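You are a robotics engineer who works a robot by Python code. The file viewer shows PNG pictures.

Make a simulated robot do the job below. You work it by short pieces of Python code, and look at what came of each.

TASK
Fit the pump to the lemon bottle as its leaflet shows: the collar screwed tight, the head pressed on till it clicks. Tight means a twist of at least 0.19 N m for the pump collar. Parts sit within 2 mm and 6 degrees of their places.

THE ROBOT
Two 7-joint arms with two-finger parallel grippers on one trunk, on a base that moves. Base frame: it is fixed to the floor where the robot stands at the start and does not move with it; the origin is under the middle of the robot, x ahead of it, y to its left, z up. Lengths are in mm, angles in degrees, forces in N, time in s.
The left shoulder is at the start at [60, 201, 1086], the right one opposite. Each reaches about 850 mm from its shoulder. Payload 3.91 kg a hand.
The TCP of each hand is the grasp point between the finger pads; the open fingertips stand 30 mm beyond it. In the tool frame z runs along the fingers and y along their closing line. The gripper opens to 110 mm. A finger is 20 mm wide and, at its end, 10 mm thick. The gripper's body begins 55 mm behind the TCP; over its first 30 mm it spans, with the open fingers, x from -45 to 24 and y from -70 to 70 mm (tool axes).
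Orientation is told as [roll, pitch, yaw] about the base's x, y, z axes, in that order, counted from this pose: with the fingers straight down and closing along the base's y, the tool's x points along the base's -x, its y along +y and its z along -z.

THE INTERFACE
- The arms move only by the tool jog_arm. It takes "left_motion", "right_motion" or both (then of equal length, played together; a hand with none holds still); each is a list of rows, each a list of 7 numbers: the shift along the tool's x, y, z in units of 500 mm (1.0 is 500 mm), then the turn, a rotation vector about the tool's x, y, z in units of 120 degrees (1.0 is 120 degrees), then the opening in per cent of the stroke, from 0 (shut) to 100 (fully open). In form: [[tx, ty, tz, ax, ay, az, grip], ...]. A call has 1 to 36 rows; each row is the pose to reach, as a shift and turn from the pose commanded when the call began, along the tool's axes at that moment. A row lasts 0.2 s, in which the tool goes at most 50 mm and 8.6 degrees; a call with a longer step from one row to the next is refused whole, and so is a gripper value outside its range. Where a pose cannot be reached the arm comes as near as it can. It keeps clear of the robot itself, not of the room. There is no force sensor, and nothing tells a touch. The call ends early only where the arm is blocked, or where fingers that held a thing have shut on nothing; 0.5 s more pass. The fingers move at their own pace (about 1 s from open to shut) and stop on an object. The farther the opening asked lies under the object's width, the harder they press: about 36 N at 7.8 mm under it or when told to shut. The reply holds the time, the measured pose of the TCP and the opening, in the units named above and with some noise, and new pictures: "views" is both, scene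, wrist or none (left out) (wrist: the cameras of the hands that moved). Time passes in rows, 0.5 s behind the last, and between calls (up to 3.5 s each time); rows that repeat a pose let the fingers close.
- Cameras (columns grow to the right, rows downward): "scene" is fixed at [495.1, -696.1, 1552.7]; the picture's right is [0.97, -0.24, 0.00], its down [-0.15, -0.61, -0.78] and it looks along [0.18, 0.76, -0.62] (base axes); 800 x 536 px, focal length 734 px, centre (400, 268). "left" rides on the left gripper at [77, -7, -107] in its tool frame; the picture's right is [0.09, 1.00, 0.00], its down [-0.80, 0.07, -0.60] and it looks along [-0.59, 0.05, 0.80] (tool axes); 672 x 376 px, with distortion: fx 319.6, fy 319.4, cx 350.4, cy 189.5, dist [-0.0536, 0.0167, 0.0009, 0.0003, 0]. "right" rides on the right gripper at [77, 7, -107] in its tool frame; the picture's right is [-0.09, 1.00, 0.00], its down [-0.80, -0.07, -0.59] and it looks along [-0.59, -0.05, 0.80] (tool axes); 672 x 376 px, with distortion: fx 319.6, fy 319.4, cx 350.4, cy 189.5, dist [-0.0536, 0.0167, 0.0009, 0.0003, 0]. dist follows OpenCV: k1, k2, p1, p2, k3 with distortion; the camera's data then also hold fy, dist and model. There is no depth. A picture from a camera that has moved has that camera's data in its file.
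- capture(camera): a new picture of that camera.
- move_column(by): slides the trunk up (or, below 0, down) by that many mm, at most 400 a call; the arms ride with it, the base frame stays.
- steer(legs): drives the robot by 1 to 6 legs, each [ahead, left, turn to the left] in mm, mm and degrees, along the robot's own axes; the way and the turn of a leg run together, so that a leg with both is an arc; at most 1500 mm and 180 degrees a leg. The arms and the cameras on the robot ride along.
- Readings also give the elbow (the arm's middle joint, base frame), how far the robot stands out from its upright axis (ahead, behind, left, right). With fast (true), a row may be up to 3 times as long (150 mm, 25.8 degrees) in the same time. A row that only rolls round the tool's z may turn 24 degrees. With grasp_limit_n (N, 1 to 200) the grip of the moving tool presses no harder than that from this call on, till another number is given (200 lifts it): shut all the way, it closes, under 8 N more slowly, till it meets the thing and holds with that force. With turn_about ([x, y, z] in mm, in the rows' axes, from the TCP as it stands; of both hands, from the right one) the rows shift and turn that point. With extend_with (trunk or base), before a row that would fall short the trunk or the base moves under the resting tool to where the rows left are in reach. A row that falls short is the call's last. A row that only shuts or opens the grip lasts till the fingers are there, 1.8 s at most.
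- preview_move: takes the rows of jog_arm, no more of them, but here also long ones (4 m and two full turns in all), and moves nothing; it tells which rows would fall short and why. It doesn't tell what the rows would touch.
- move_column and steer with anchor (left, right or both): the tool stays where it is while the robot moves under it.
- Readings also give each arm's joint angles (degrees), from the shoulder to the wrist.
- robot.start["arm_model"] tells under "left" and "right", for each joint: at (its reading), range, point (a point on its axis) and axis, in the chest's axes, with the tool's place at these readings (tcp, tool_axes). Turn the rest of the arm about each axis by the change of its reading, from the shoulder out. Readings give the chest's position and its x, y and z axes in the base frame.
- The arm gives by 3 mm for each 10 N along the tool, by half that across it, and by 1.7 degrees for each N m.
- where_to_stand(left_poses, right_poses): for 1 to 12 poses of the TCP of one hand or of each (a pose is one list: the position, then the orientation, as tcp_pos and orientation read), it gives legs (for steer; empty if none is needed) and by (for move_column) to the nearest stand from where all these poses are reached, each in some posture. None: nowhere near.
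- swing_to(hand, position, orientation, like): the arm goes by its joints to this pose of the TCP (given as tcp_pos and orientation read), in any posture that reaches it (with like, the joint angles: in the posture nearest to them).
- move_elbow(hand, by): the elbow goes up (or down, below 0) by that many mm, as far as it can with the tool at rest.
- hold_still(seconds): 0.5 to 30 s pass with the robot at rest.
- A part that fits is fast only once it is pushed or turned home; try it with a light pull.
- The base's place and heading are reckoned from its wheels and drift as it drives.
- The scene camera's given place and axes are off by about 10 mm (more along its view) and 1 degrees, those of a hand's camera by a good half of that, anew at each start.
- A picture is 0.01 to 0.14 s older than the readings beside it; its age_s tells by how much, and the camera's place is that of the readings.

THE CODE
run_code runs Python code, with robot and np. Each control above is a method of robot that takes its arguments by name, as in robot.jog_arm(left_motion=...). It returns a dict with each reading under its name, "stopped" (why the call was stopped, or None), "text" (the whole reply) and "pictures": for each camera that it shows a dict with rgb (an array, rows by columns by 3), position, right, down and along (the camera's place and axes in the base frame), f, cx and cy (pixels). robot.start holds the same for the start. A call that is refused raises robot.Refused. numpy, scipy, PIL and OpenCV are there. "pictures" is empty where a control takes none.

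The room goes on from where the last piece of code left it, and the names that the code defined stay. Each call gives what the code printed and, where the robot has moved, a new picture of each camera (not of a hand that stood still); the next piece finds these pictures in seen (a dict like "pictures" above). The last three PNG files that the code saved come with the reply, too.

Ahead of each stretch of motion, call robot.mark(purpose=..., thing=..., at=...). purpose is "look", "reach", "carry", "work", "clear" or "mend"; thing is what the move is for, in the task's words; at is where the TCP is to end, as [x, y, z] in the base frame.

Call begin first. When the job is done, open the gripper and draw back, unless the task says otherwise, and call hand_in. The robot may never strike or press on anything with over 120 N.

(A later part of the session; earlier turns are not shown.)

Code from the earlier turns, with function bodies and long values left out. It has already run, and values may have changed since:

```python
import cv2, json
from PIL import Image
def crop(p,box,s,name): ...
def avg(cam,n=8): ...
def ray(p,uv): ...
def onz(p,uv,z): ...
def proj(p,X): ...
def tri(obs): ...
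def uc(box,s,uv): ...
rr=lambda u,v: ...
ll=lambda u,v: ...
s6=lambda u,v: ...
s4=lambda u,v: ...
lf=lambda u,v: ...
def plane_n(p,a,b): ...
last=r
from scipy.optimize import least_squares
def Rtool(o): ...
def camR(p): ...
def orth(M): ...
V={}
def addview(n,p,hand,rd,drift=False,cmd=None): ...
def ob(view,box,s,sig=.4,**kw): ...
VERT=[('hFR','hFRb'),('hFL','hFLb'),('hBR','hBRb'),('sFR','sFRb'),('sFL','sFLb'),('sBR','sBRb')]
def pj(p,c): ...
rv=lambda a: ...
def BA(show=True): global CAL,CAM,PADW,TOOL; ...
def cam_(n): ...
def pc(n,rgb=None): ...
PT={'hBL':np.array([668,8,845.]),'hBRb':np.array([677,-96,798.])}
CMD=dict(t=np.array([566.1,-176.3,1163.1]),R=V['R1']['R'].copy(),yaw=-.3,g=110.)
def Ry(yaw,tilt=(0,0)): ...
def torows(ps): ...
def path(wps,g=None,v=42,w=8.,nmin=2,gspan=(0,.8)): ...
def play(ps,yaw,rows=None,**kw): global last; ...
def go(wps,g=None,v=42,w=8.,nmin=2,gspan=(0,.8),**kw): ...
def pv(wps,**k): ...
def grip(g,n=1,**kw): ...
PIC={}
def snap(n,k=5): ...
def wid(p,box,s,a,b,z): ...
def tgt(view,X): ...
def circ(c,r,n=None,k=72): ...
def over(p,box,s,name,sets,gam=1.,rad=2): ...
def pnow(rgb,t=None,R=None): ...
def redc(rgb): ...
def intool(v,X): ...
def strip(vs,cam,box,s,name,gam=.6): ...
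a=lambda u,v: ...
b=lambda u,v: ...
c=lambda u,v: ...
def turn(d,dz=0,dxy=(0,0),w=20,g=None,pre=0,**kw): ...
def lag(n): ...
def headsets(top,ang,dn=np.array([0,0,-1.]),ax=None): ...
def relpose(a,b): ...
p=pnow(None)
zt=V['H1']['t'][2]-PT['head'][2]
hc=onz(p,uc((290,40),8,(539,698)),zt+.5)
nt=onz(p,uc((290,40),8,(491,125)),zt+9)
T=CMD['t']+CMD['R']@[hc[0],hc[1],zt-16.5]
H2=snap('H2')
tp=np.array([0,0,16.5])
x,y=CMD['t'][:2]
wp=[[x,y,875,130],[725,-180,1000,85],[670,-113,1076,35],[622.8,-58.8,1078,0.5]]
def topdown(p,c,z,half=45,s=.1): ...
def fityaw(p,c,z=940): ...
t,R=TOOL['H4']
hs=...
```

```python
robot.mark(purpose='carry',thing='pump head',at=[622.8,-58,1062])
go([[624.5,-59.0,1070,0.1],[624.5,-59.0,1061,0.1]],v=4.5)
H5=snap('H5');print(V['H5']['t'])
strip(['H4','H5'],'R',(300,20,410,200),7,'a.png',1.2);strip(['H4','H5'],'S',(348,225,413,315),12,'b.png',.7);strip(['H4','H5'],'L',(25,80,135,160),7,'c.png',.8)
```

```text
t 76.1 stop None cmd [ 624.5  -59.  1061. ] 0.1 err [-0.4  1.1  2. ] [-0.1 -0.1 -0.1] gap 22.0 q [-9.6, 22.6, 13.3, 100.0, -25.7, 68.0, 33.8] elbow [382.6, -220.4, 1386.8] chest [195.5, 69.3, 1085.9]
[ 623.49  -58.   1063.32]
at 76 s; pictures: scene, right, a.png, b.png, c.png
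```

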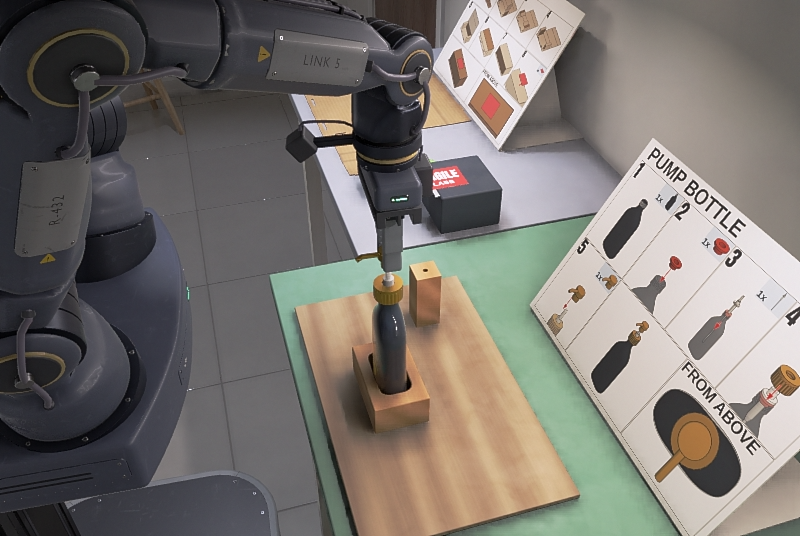

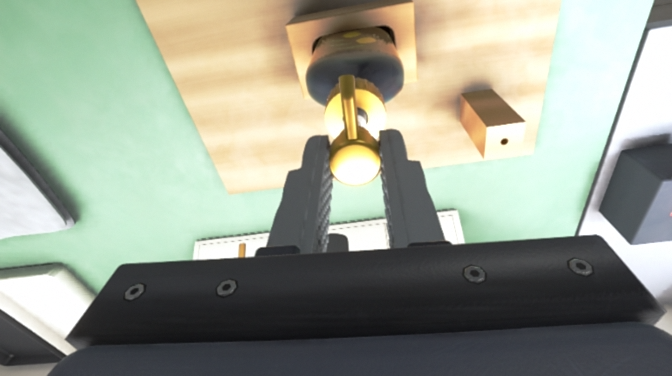

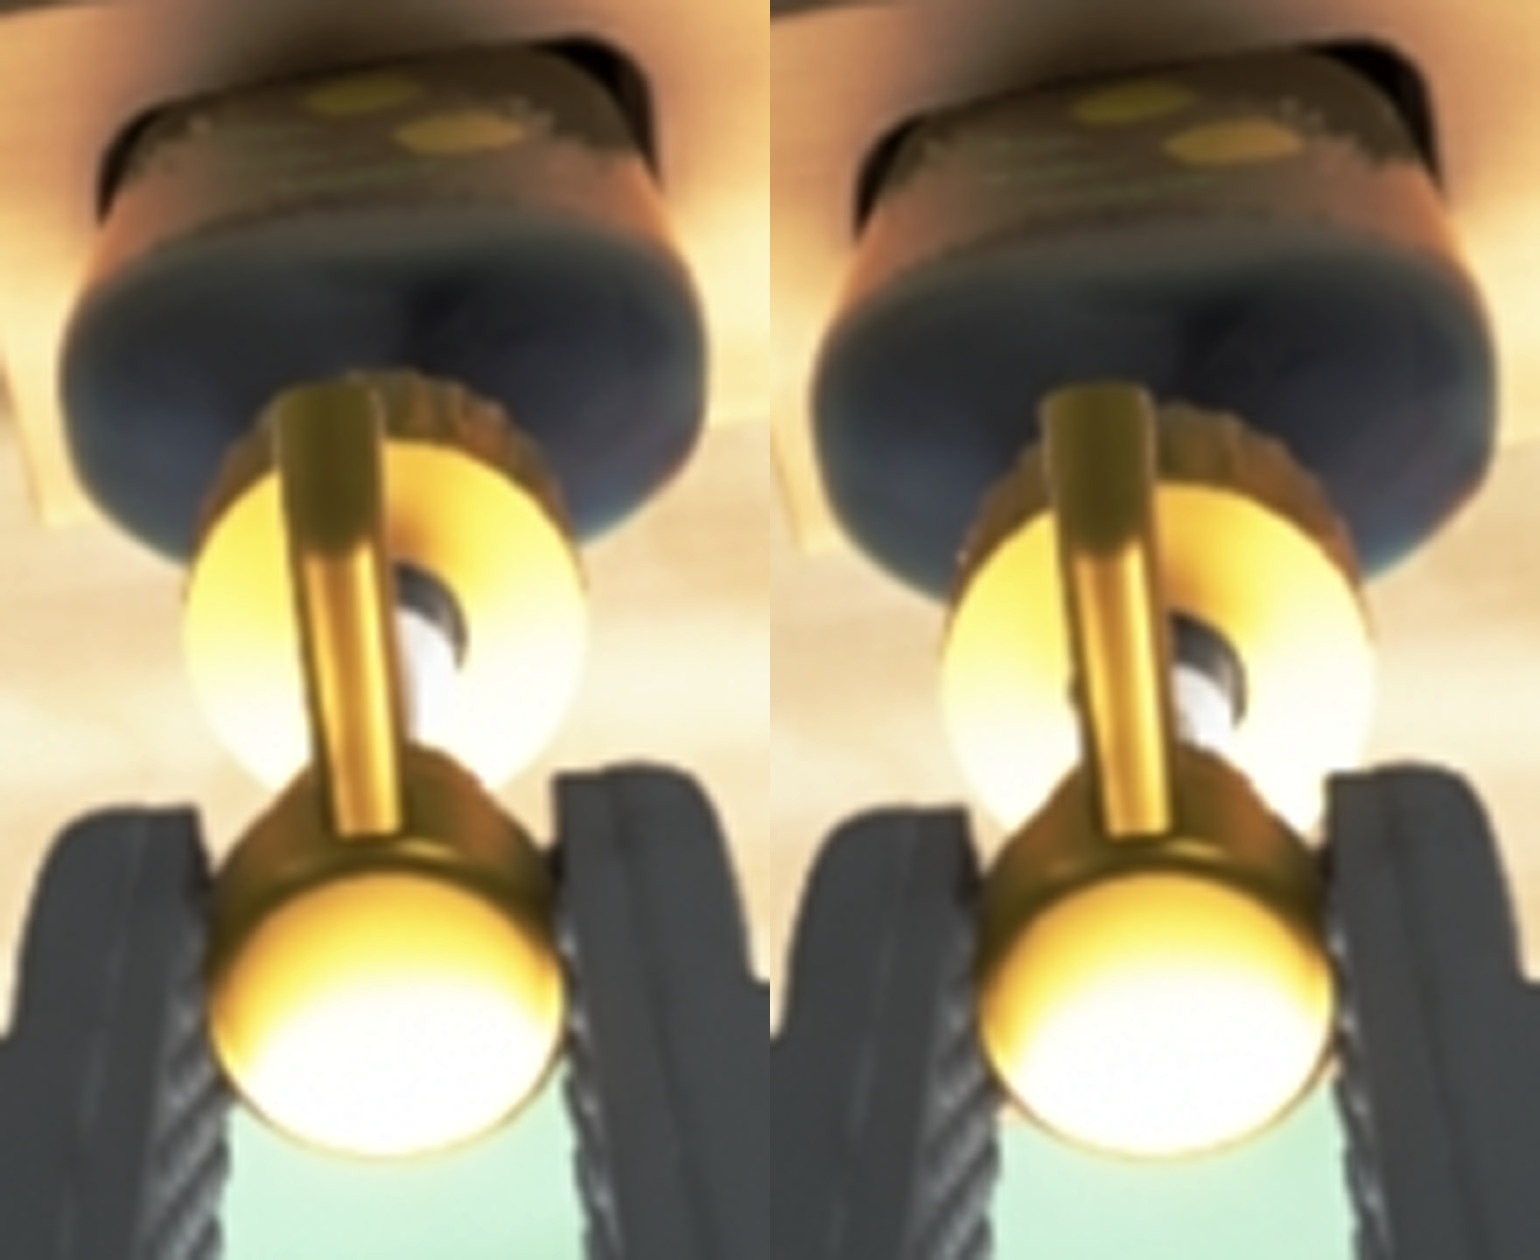

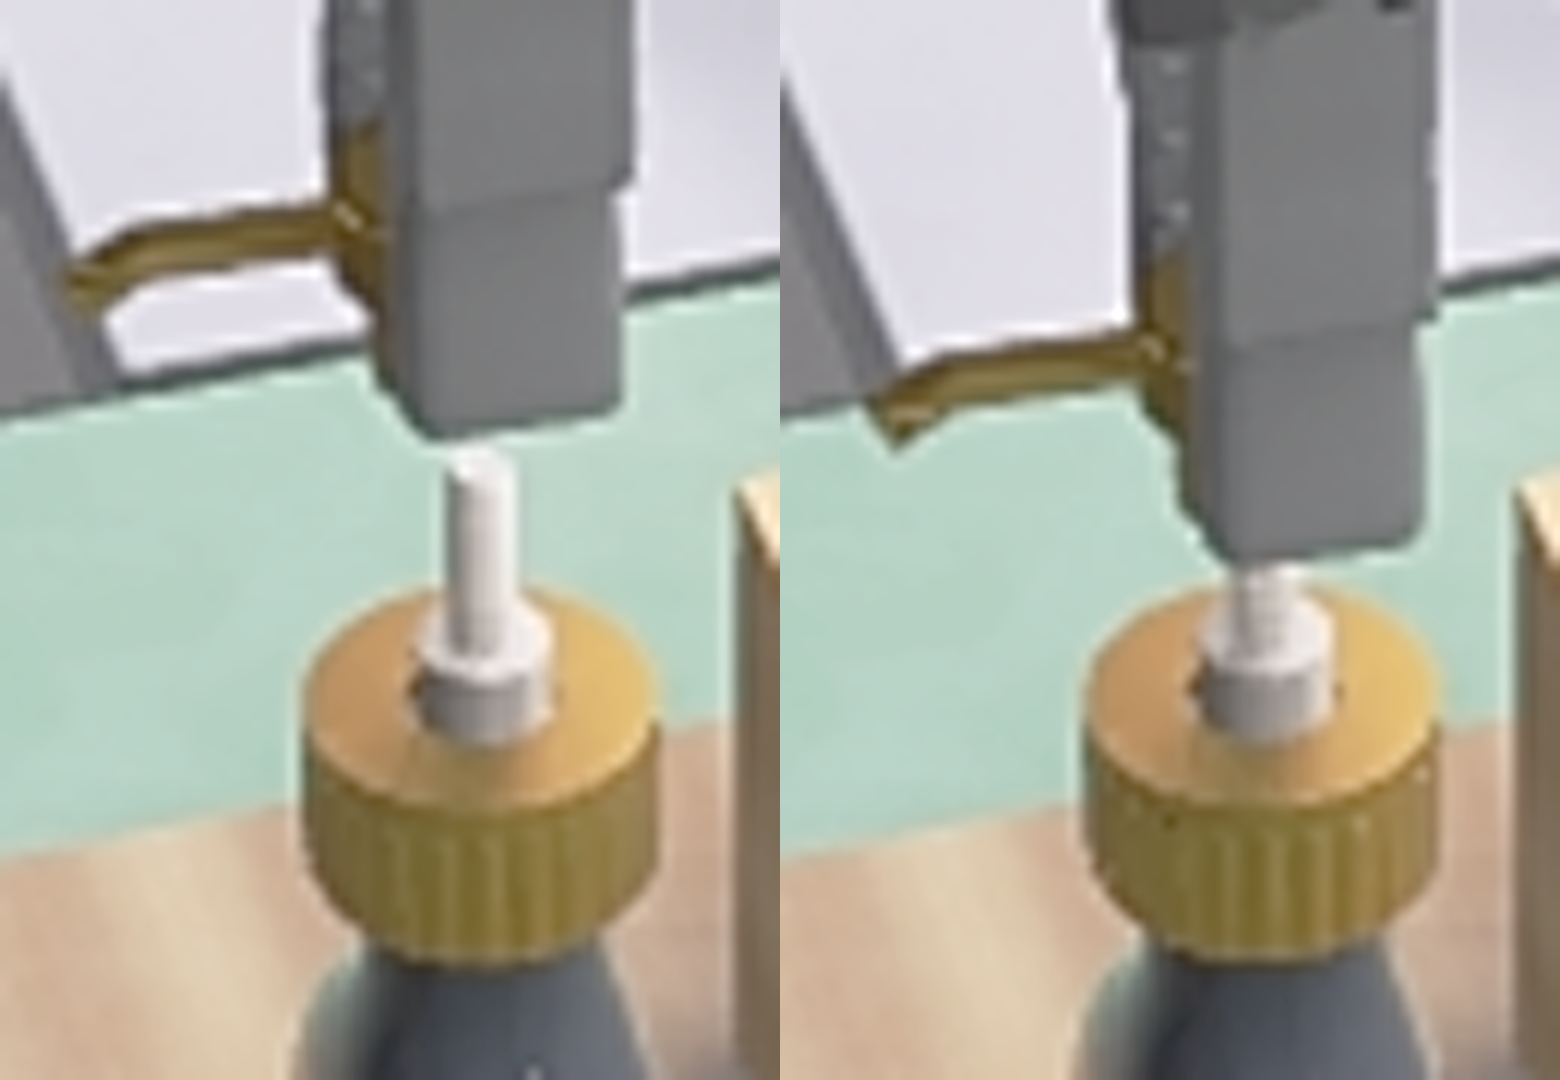

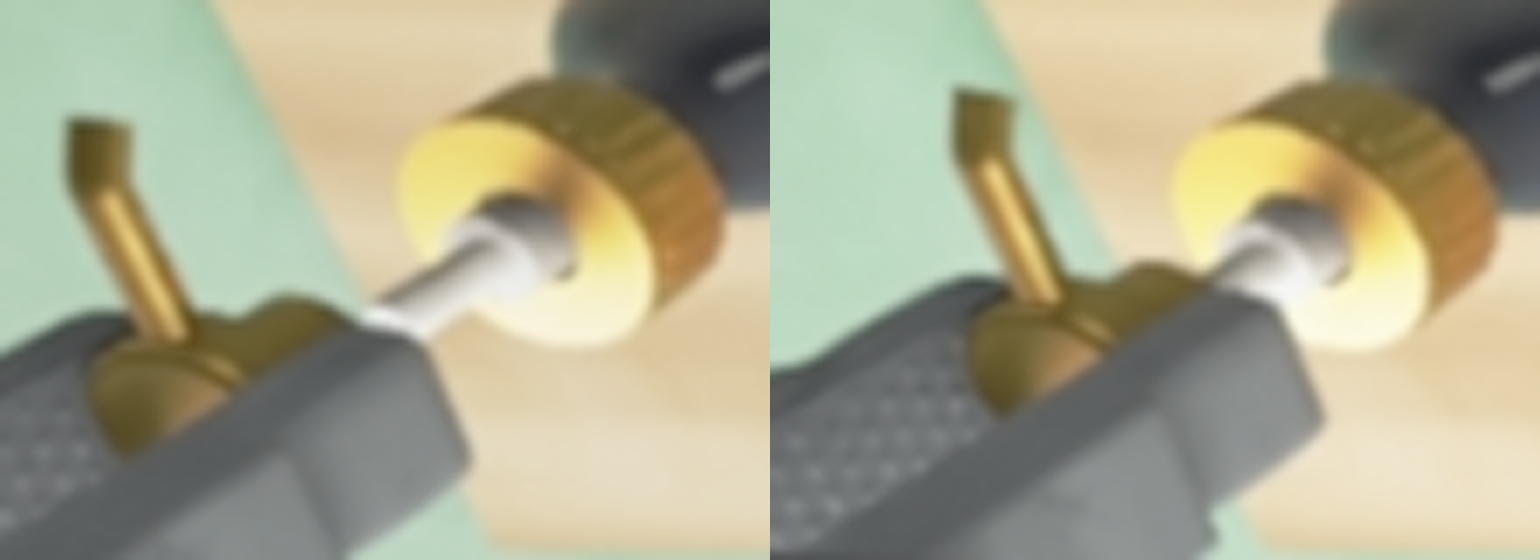

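```python
robot.mark(purpose='work',thing='pump head',at=[622.8,-58,1055])
go([[624.3,-58.9,1047,0.1]],v=4)
H6=snap('H6');print(V['H6']['t'],'force',(V['H6']['t'][2]-1.3-CMD['t'][2])/.3)
strip(['H5','H6'],'R',(300,20,410,200),7,'a.png',1.2);strip(['H5','H6'],'S',(348,225,413,315),12,'b.png',.7);strip(['H5','H6'],'L',(25,80,135,160),7,'c.png',.8)
```

```text
t 77.5 stop None cmd [ 624.3  -58.9 1047. ] 0.1 err [-0.7  1.1  9.5] [-0.1 -0.2  0.1] gap 22.0 q [-9.4, 23.3, 13.0, 100.7, -26.1, 66.6, 34.1] elbow [382.9, -219.1, 1385.2] chest [194.9, 70.3, 1084.8]
[ 623.05  -57.92 1056.28] force 26.60599028346269
at 78 s; pictures: scene, right, a.png, b.png, c.png
```

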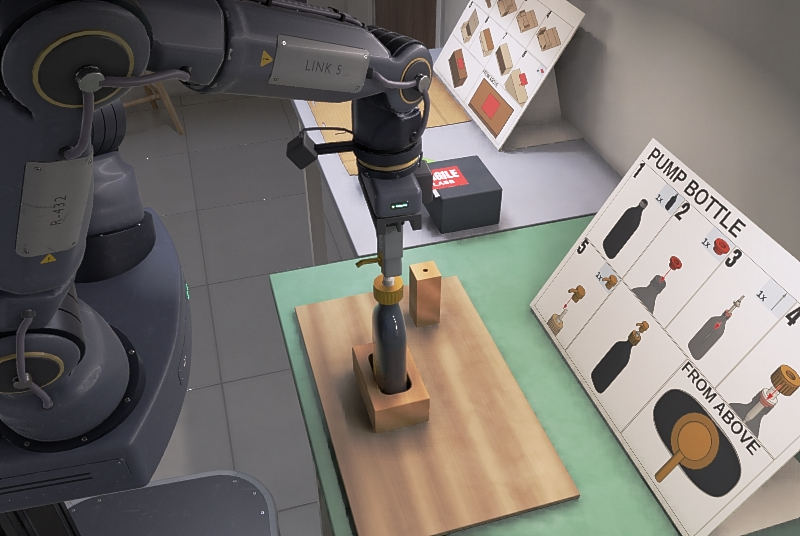

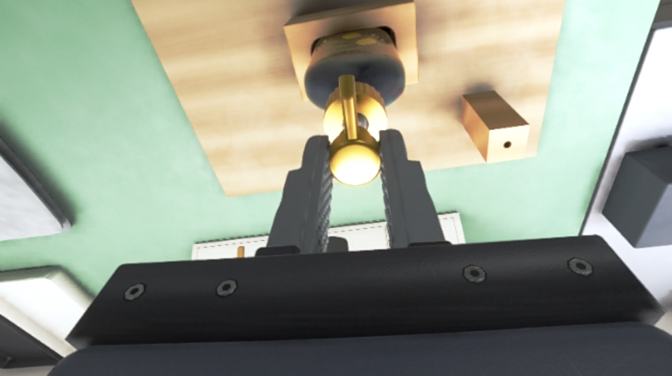

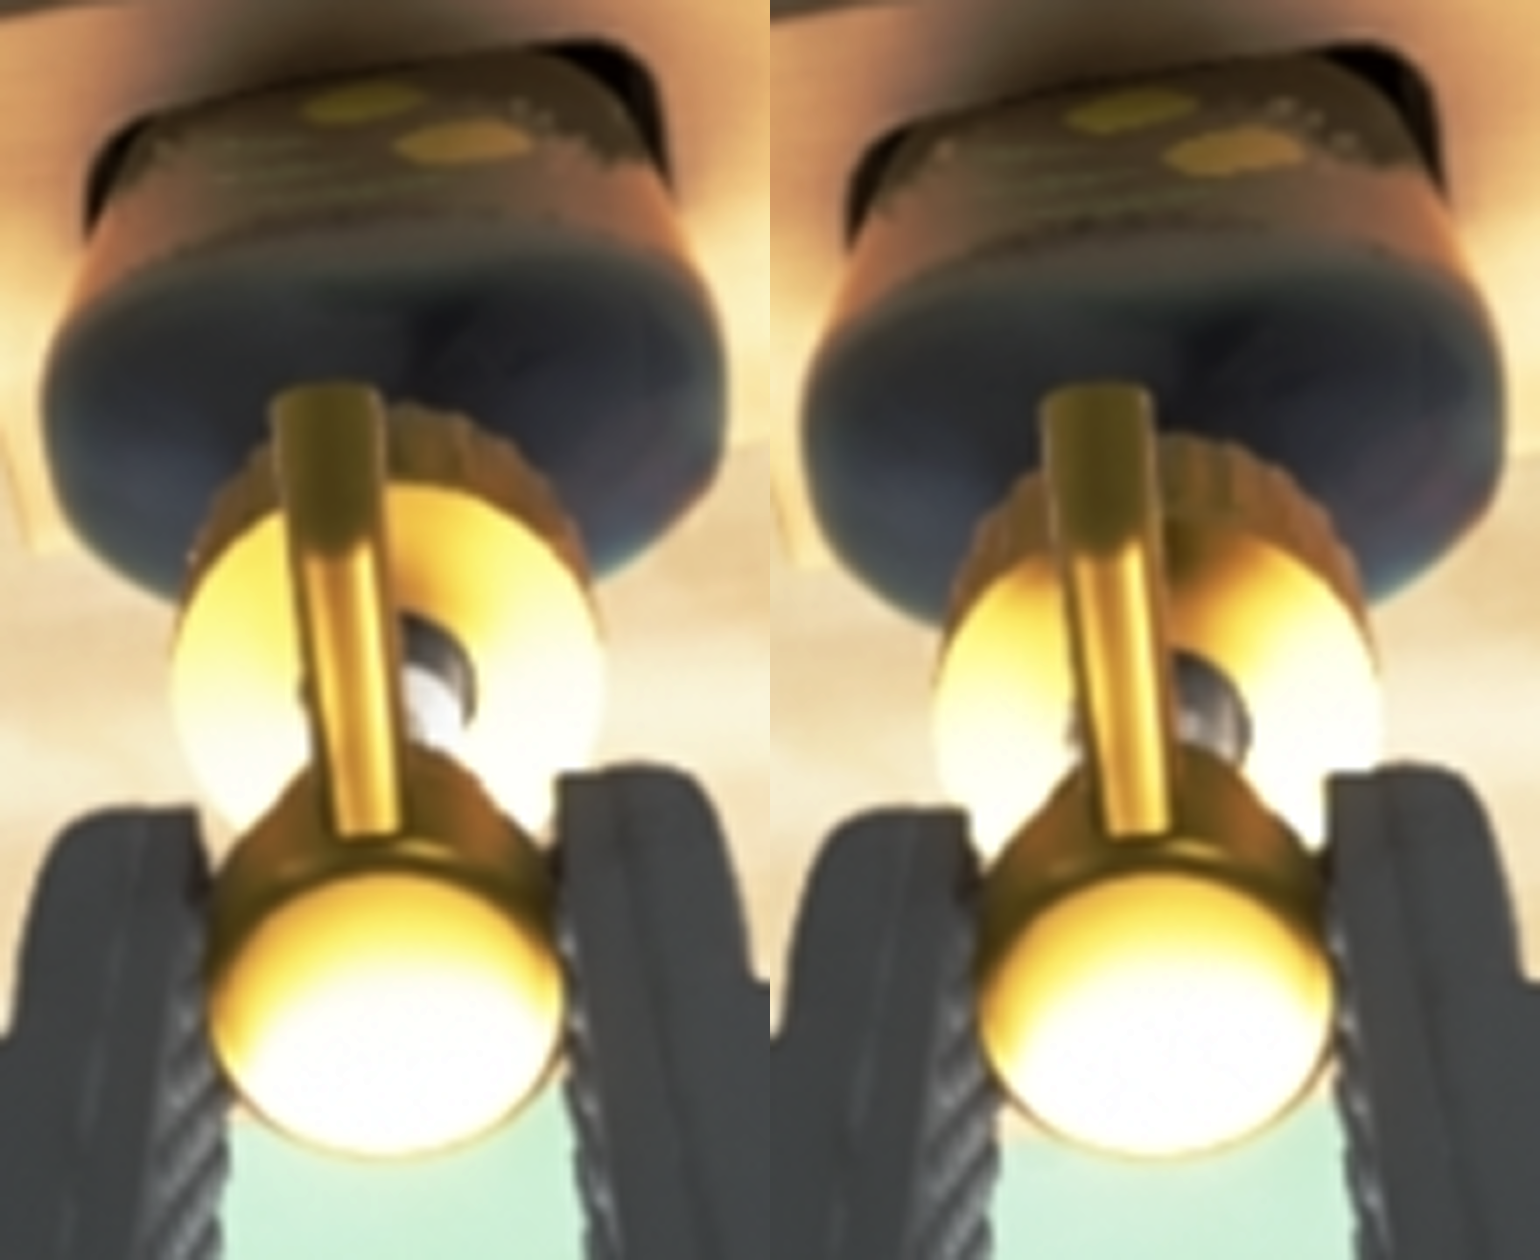

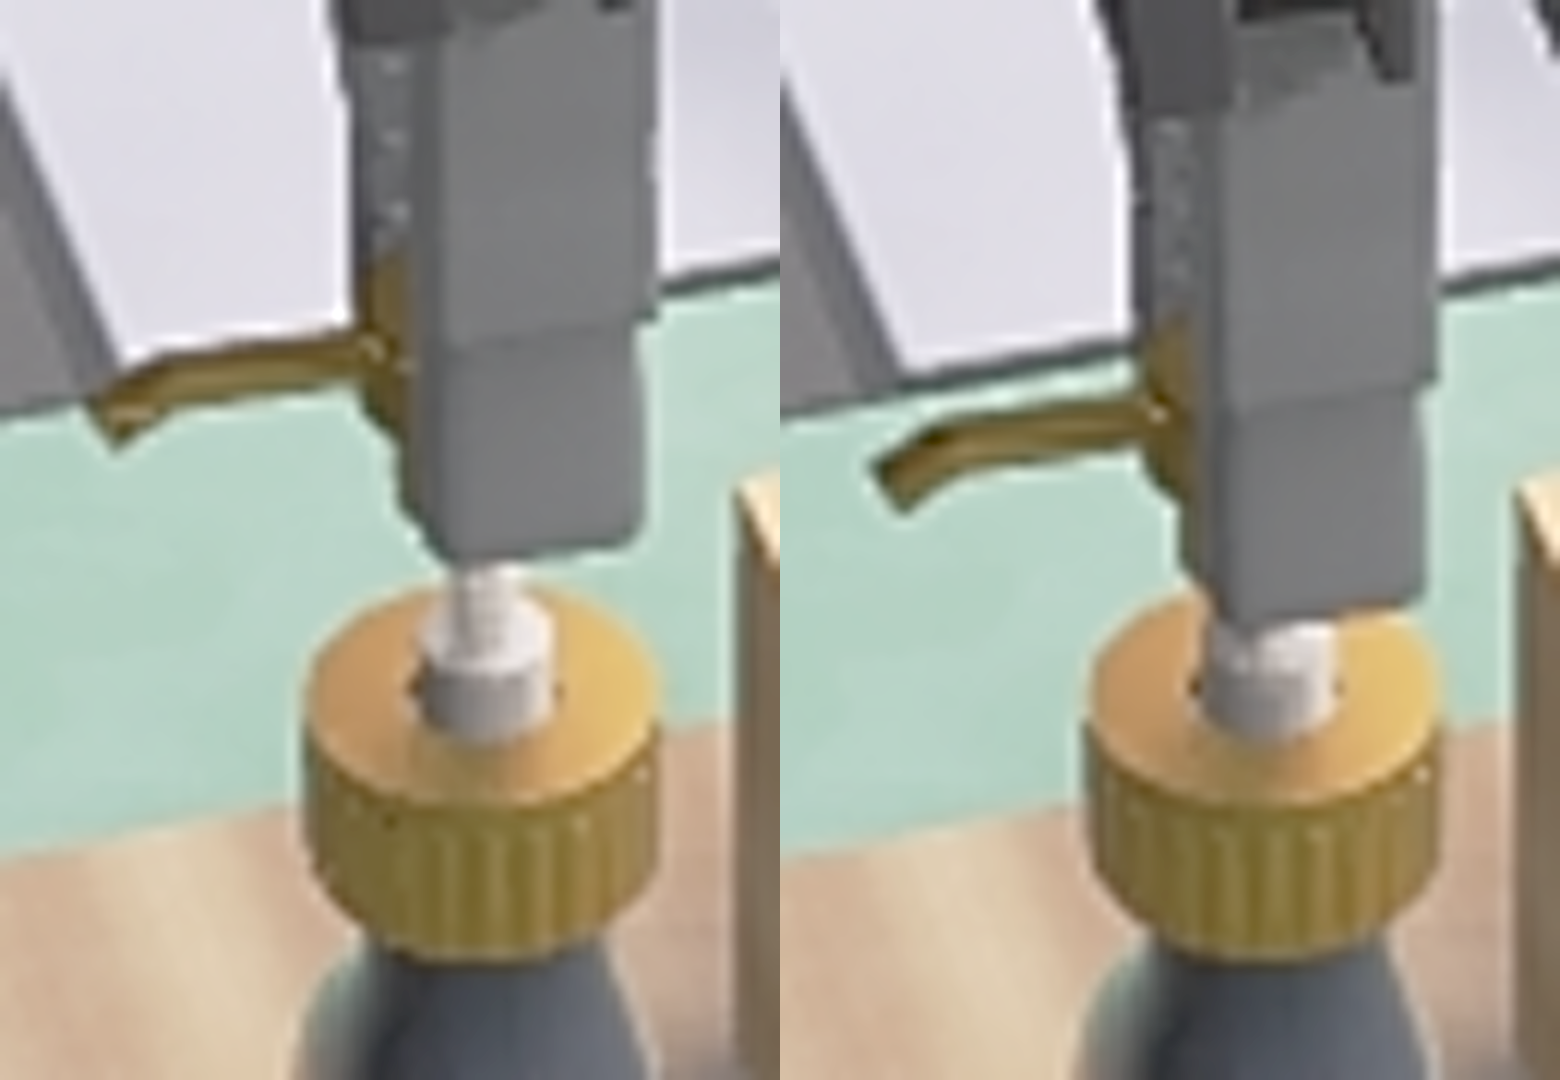

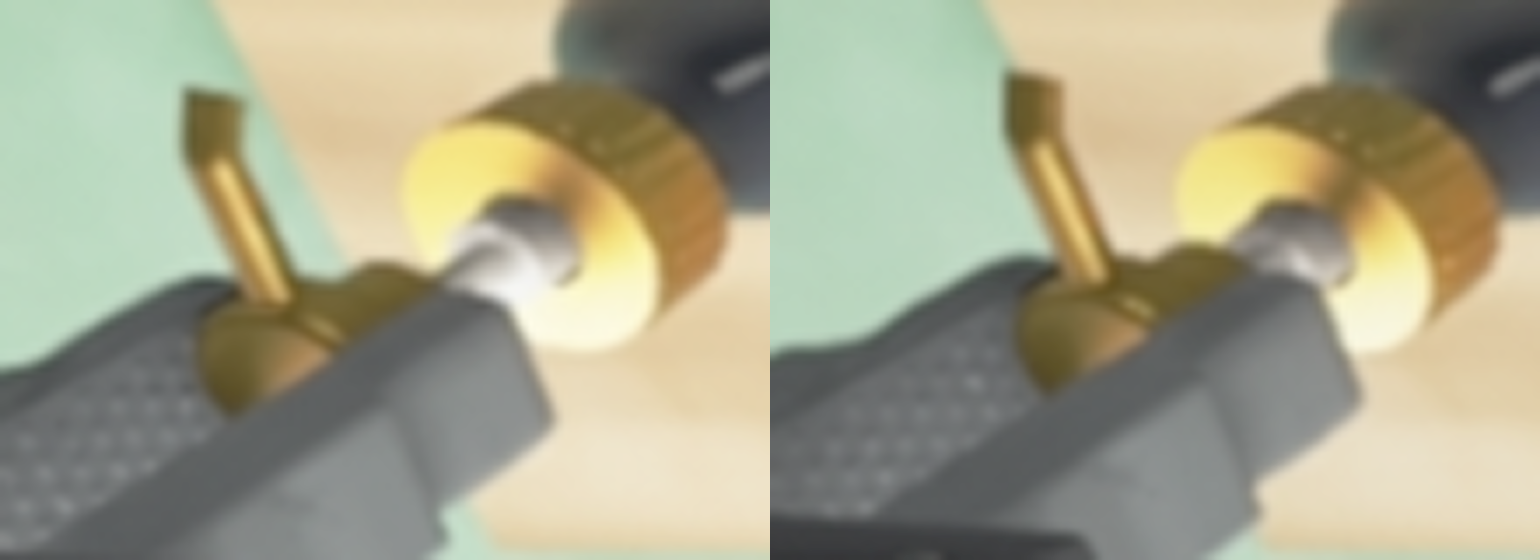

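```python
robot.mark(purpose='work',thing='pump head',at=[622.8,-58,1055.5])
go([[624.3,-58.9,1042.5,0.1]],v=4)
H7=snap('H7');print(V['H7']['t'],'force',(V['H7']['t'][2]-1.3-CMD['t'][2])/.3)
vs=['H6','H7']
if not last['stopped']:
    robot.mark(purpose='work',thing='pump head',at=[622.8,-58,1060.5])
    go([[624.1,-58.9,1059.5,0.1]],v=6,grasp_limit_n=8)
    H8=snap('H8');print(V['H8']['t'],'force',(V['H8']['t'][2]-1.3-CMD['t'][2])/.3);vs.append('H8')
strip(vs,'R',(305,20,405,200),5,'a.png',1.2);strip(vs,'S',(348,240,418,410),7,'b.png',.7);strip(vs[-2:],'L',(35,40,215,160),4,'c.png',.8)
```

```text
t 78.3 stop None cmd [ 624.3  -58.9 1042.5] 0.1 err [ 0.5  1.3 12.2] [ 0.  -0.5  0.1] gap 22.0 q [-9.4, 23.4, 12.9, 100.8, -26.3, 66.2, 34.1] elbow [385.1, -217.4, 1383.8] chest [194.4, 70.4, 1084.7]
[ 624.04  -57.95 1054.44] force 35.45037352145225
t 79.7 stop None cmd [ 624.1  -58.9 1059.5] 0.1 err [-0.4  0.5  1.6] [ 0.1  0.1 -0. ] gap 23.0 q [-9.5, 22.7, 13.0, 100.4, -25.6, 67.5, 33.7] elbow [382.5, -219.0, 1382.6] chest [197.7, 69.3, 1084.8]
[ 623.74  -58.49 1060.33] force -1.5789072139493026
at 80 s; pictures: scene, right, a.png, b.png, c.png
```

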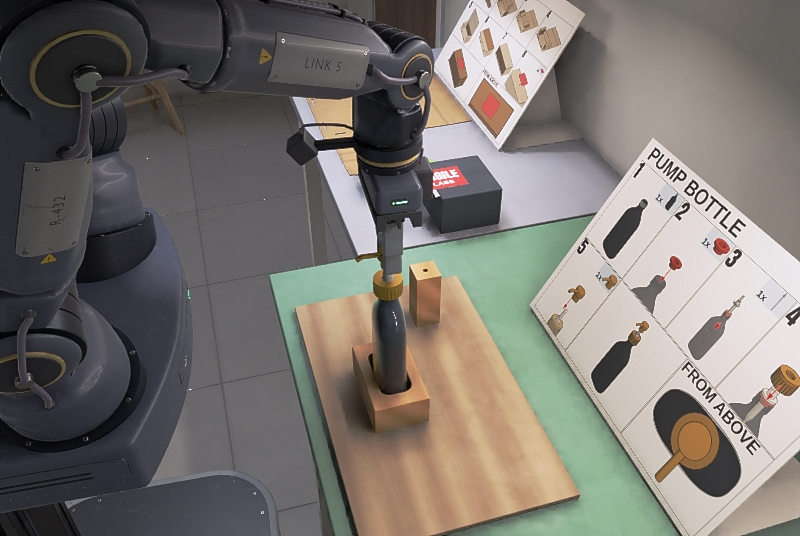

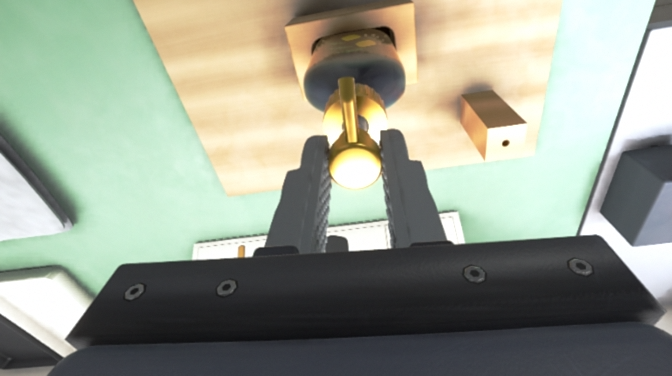

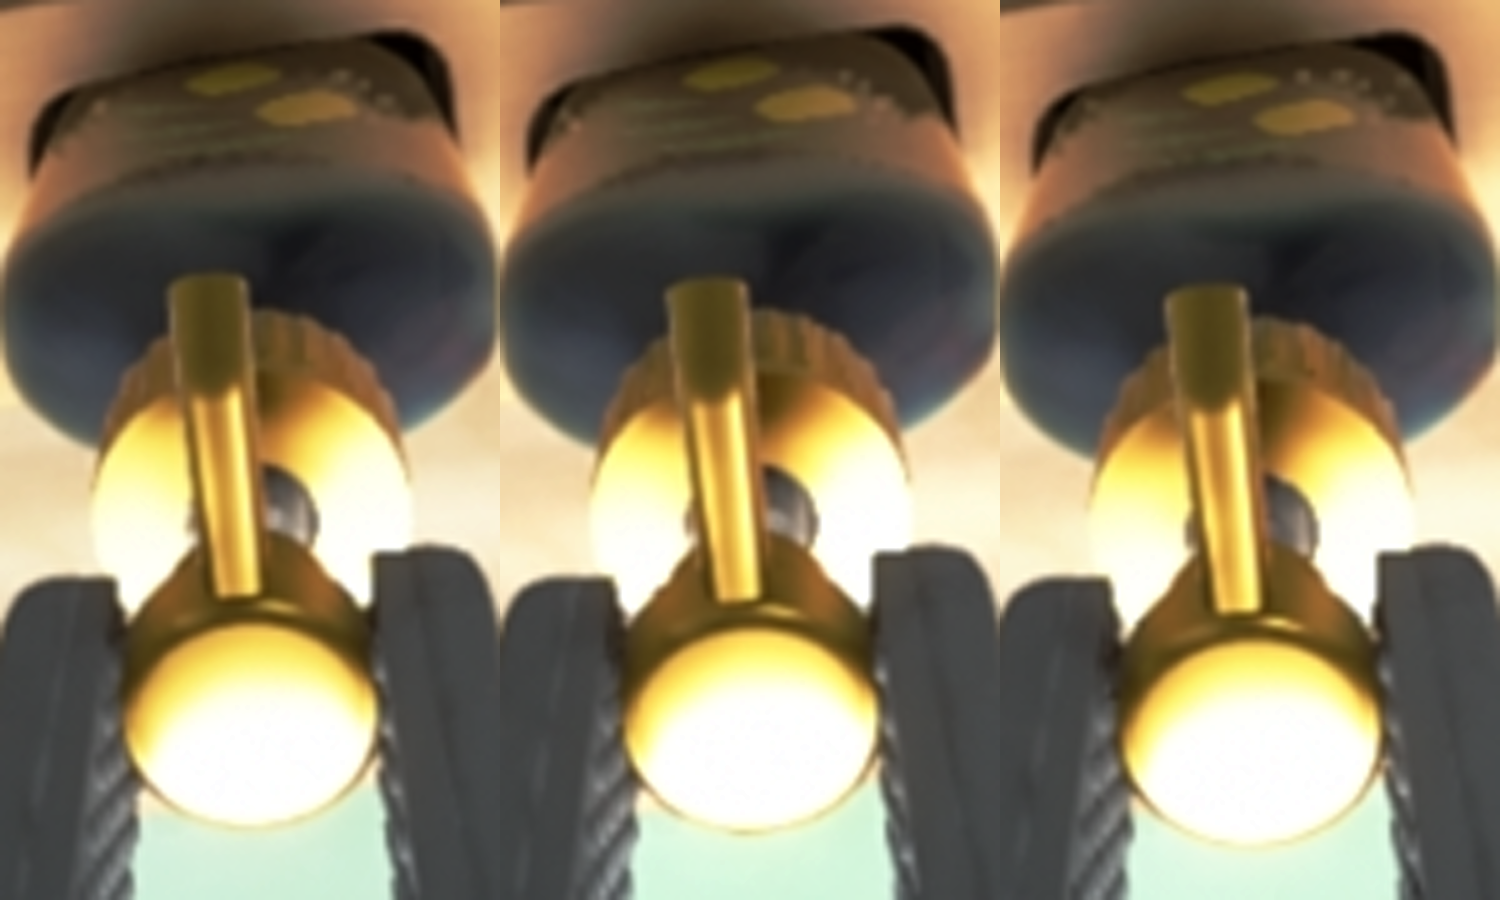

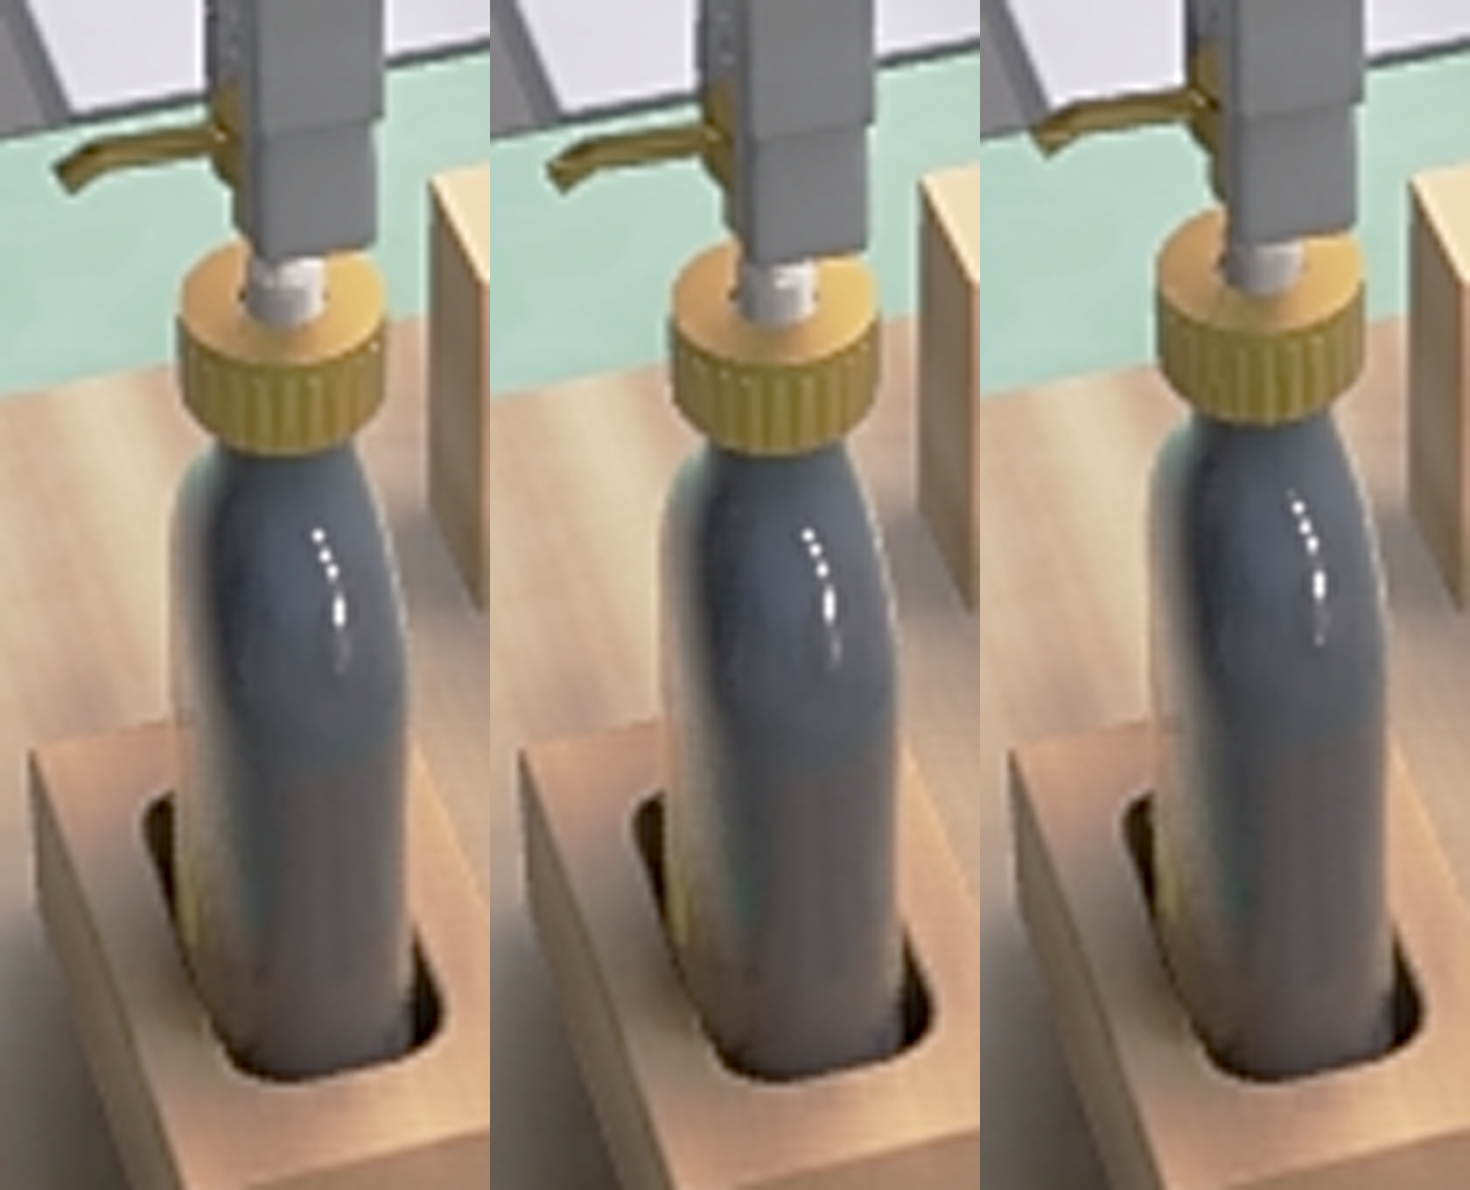

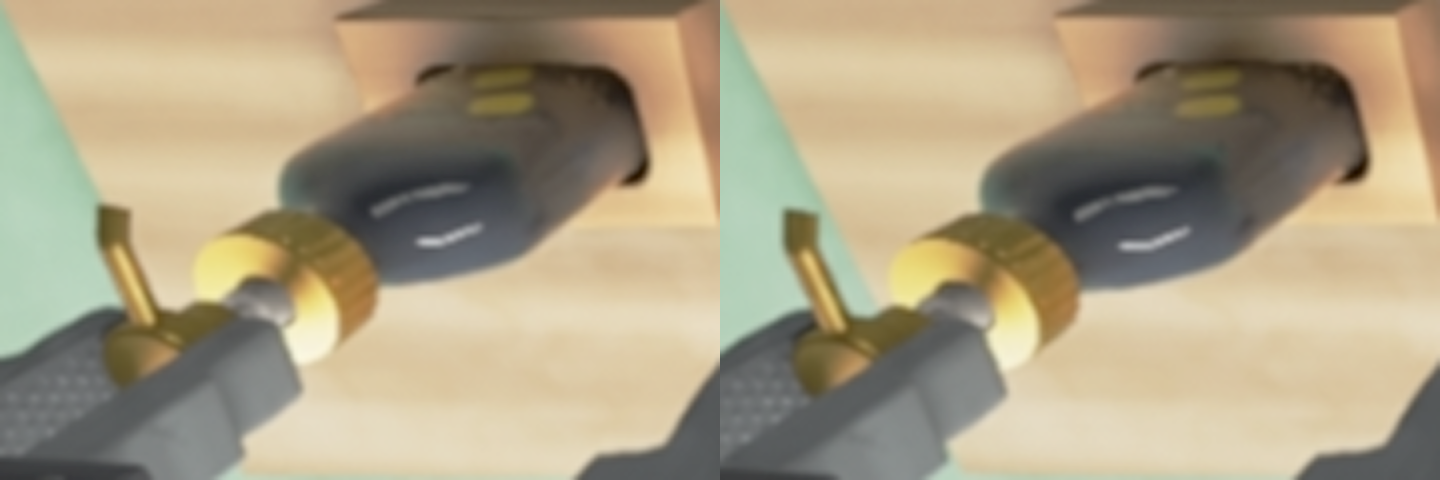

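```python
robot.mark(purpose='carry',thing='lemon bottle',at=[622.8,-58,1053.5])
go([[624.0,-58.9,1052.3,0.1]],v=4)
snap('H9',3);print(V['H9']['t'])
robot.mark(purpose='clear',thing='pump head',at=[560,-170,1170])
grip(56,2)
snap('H10',3)
assert last['right_finger_gap']>40
go([[624,-58.9,1100,0.1],[560,-170,1170,0]],g=110,gspan=(.25,.9))
snap('E',8)
crop(PIC['E']['S'],(335,235,450,440),6,'a.png');crop(PIC['E']['L'],(30,15,240,165),6,'b.png');crop(PIC['E']['R'],(390,20,560,170),7,'c.png')
```

```text
t 80.7 stop None cmd [ 624.   -58.9 1052.3] 0.1 err [-0.5 -0.2  1.2] [ 0.1  0.1 -0. ] gap 23.0 q [-9.4, 23.3, 12.8, 101.0, -25.9, 66.2, 33.9] elbow [387.2, -219.8, 1385.1] chest [197.7, 69.3, 1084.8]
[ 623.94  -58.68 1052.82]
t 81.9 stop None cmd [ 624.   -58.9 1052.3] 0.1 err [ 0.3 -0.6  1.5] [ 0.1  0.1 -0. ] gap 56.0 q [-9.3, 23.3, 12.8, 100.9, -25.8, 66.4, 33.8] elbow [385.1, -217.0, 1385.6] chest [197.6, 69.3, 1084.8]
t 83.8 stop None cmd [ 560. -170. 1170.] 0.0 err [ 0.4 -2.2  2.1] [0.3 0.  0.1] gap 109.7 q [-2.5, 0.4, 9.5, 98.8, -19.5, 85.2, 14.1] elbow [254.3, -250.1, 1403.1] chest [197.2, 69.0, 1084.8]
at 84 s; pictures: scene, right, a.png, b.png, c.png
```

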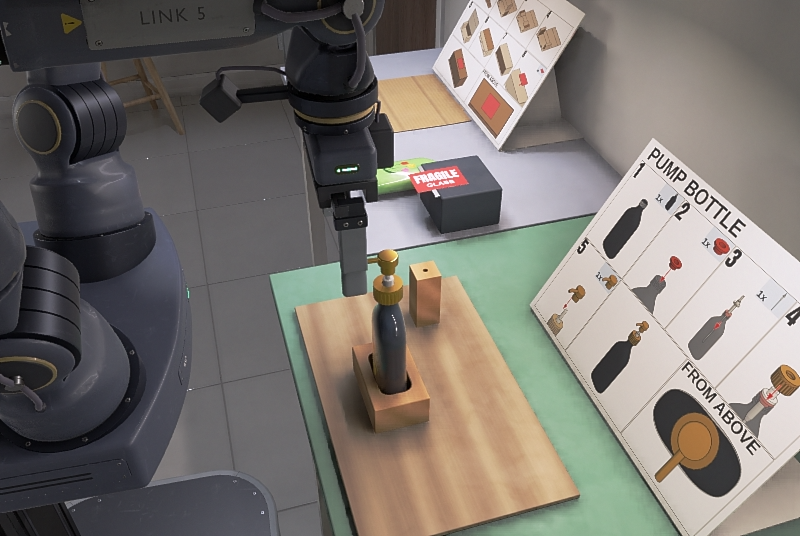

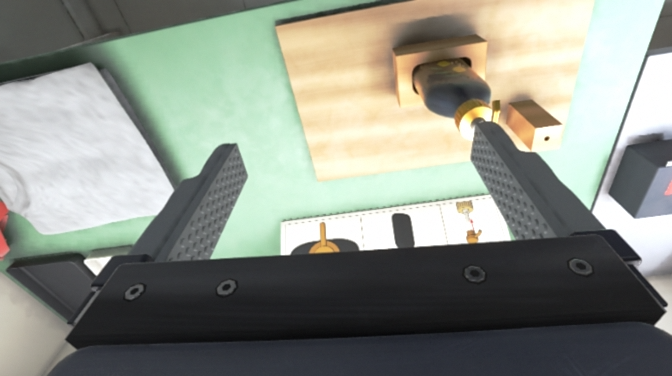

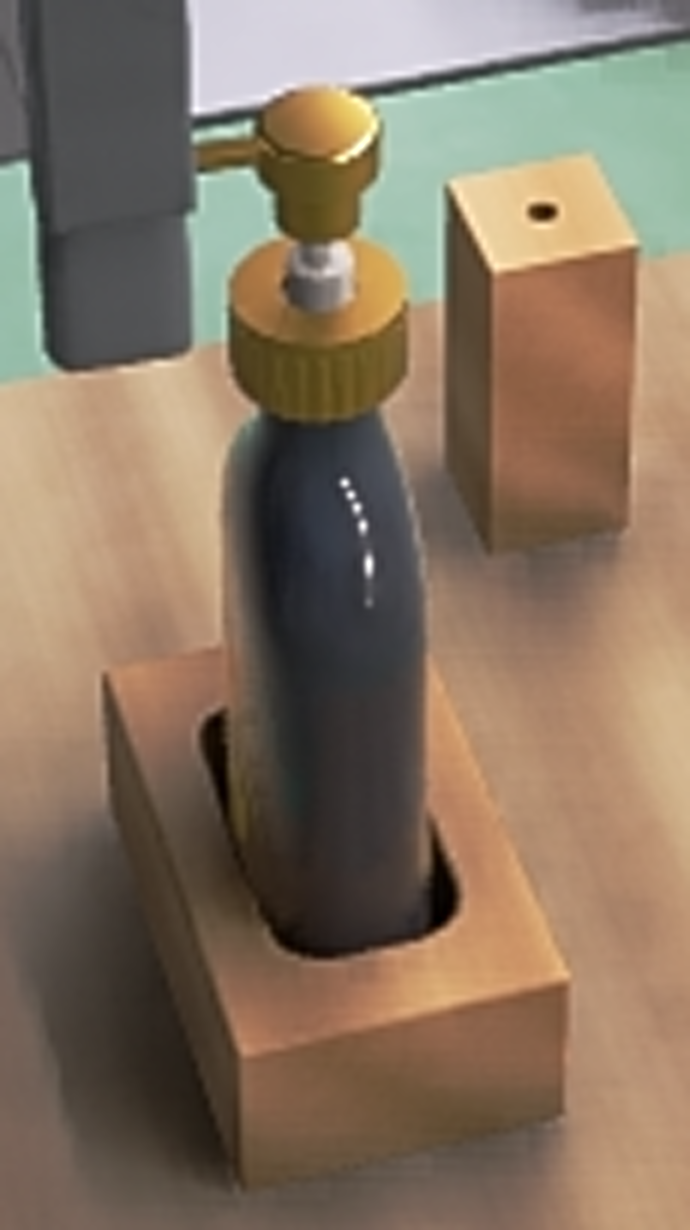

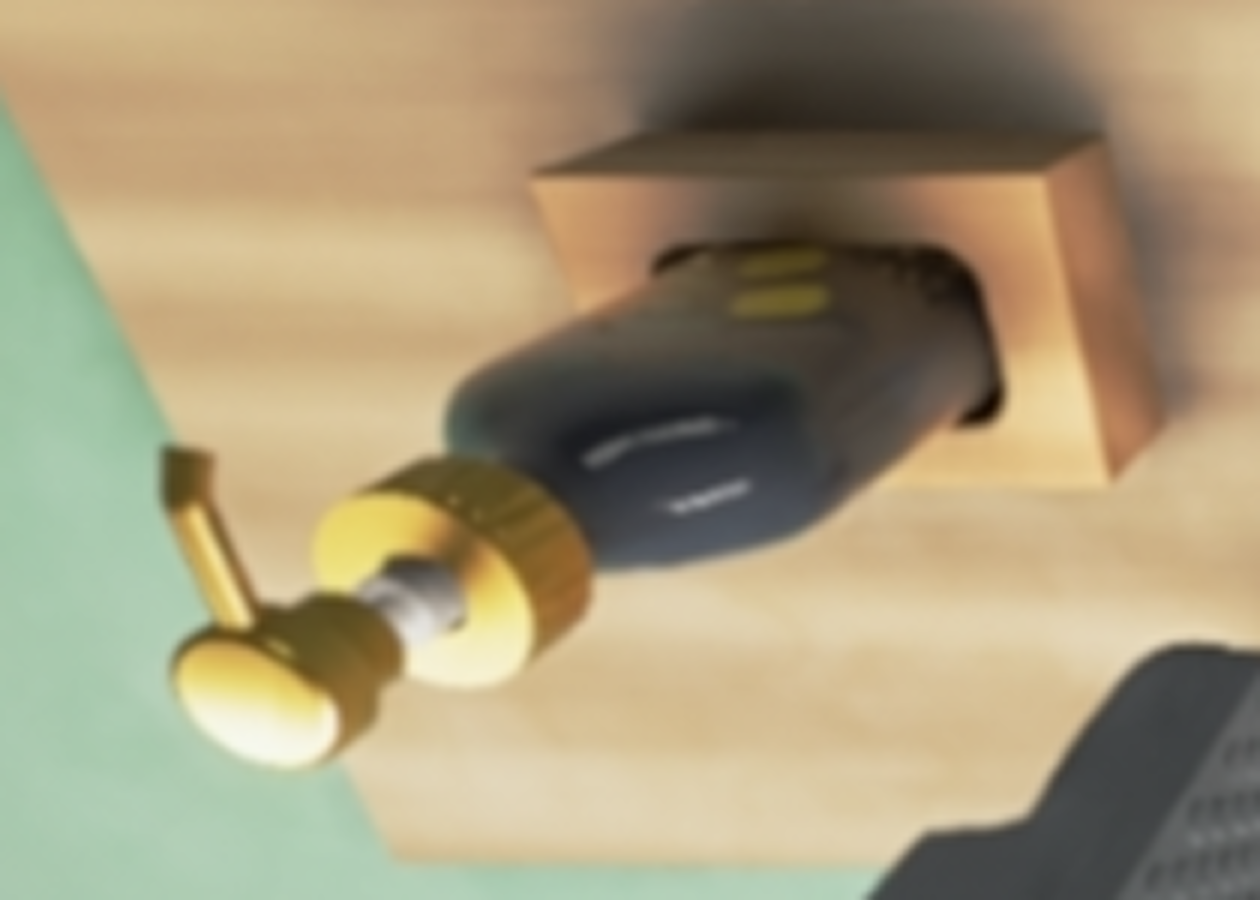

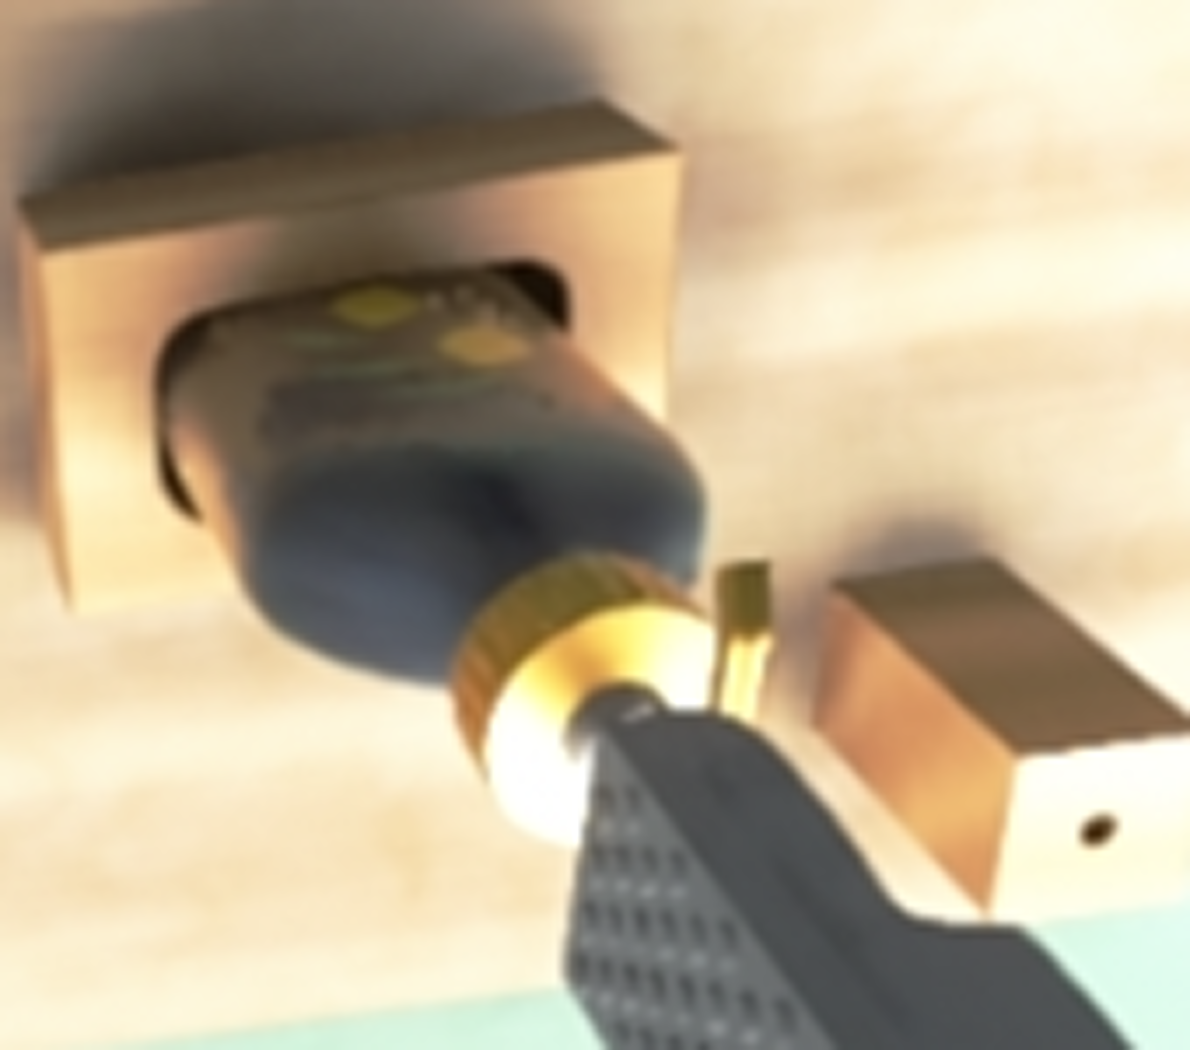

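```python
p=pnow(PIC['H10']['R']['rgb'],V['H10']['t'],V['H10']['R'])
Ct,e=tri([(pc('S'),uc((335,235),6,(319,291))),(pc('L1'),uc((30,15),6,(424,589)))]);Ht,e2=tri([(pc('S'),uc((335,235),6,(318,123))),(pc('L1'),uc((30,15),6,(256,703)))])
print('collar top',Ct,'head top',Ht,Ht-Ct)
im=fityaw(p,Ct);top=topdown(p,Ct-[14,0,0],Ht[2]-5)
Image.fromarray(np.vstack([im,top])).save('a.png')
# leaflet's finished picture, rectified from the close hand view
pl=pc('R10');A=onz(pl,(0,112),797);B=onz(pl,(285,163),797);h=(A-B)/np.linalg.norm(A-B)
n=np.cross(ray(pl,(110,138))[1],ray(pl,(66,238))[1]);v=np.cross(n,h);v/=np.linalg.norm(v);v*=np.sign(v[2])
gx,gy=np.meshgrid(np.arange(90,240,.15),np.arange(150,0,-.15));P=(B+gx[...,None]*h+gy[...,None]*v).reshape(-1,3)
uv=pj(pl,(P-pl['position'])@camR(pl)).reshape(gx.shape+(2,)).astype(np.float32)
Image.fromarray(cv2.remap(pl['rgb'],uv[...,0],uv[...,1],cv2.INTER_CUBIC)).save('b.png')
```

```text
collar top [622.33 -58.04 998.68] head top [ 623.05  -57.92 1039.62] [ 0.72  0.12 40.94]
yaw fit [ 0.51 34.46 20.34  1.93 -0.55] 0.06786795003859036
at 84 s; pictures: a.png, b.png
```

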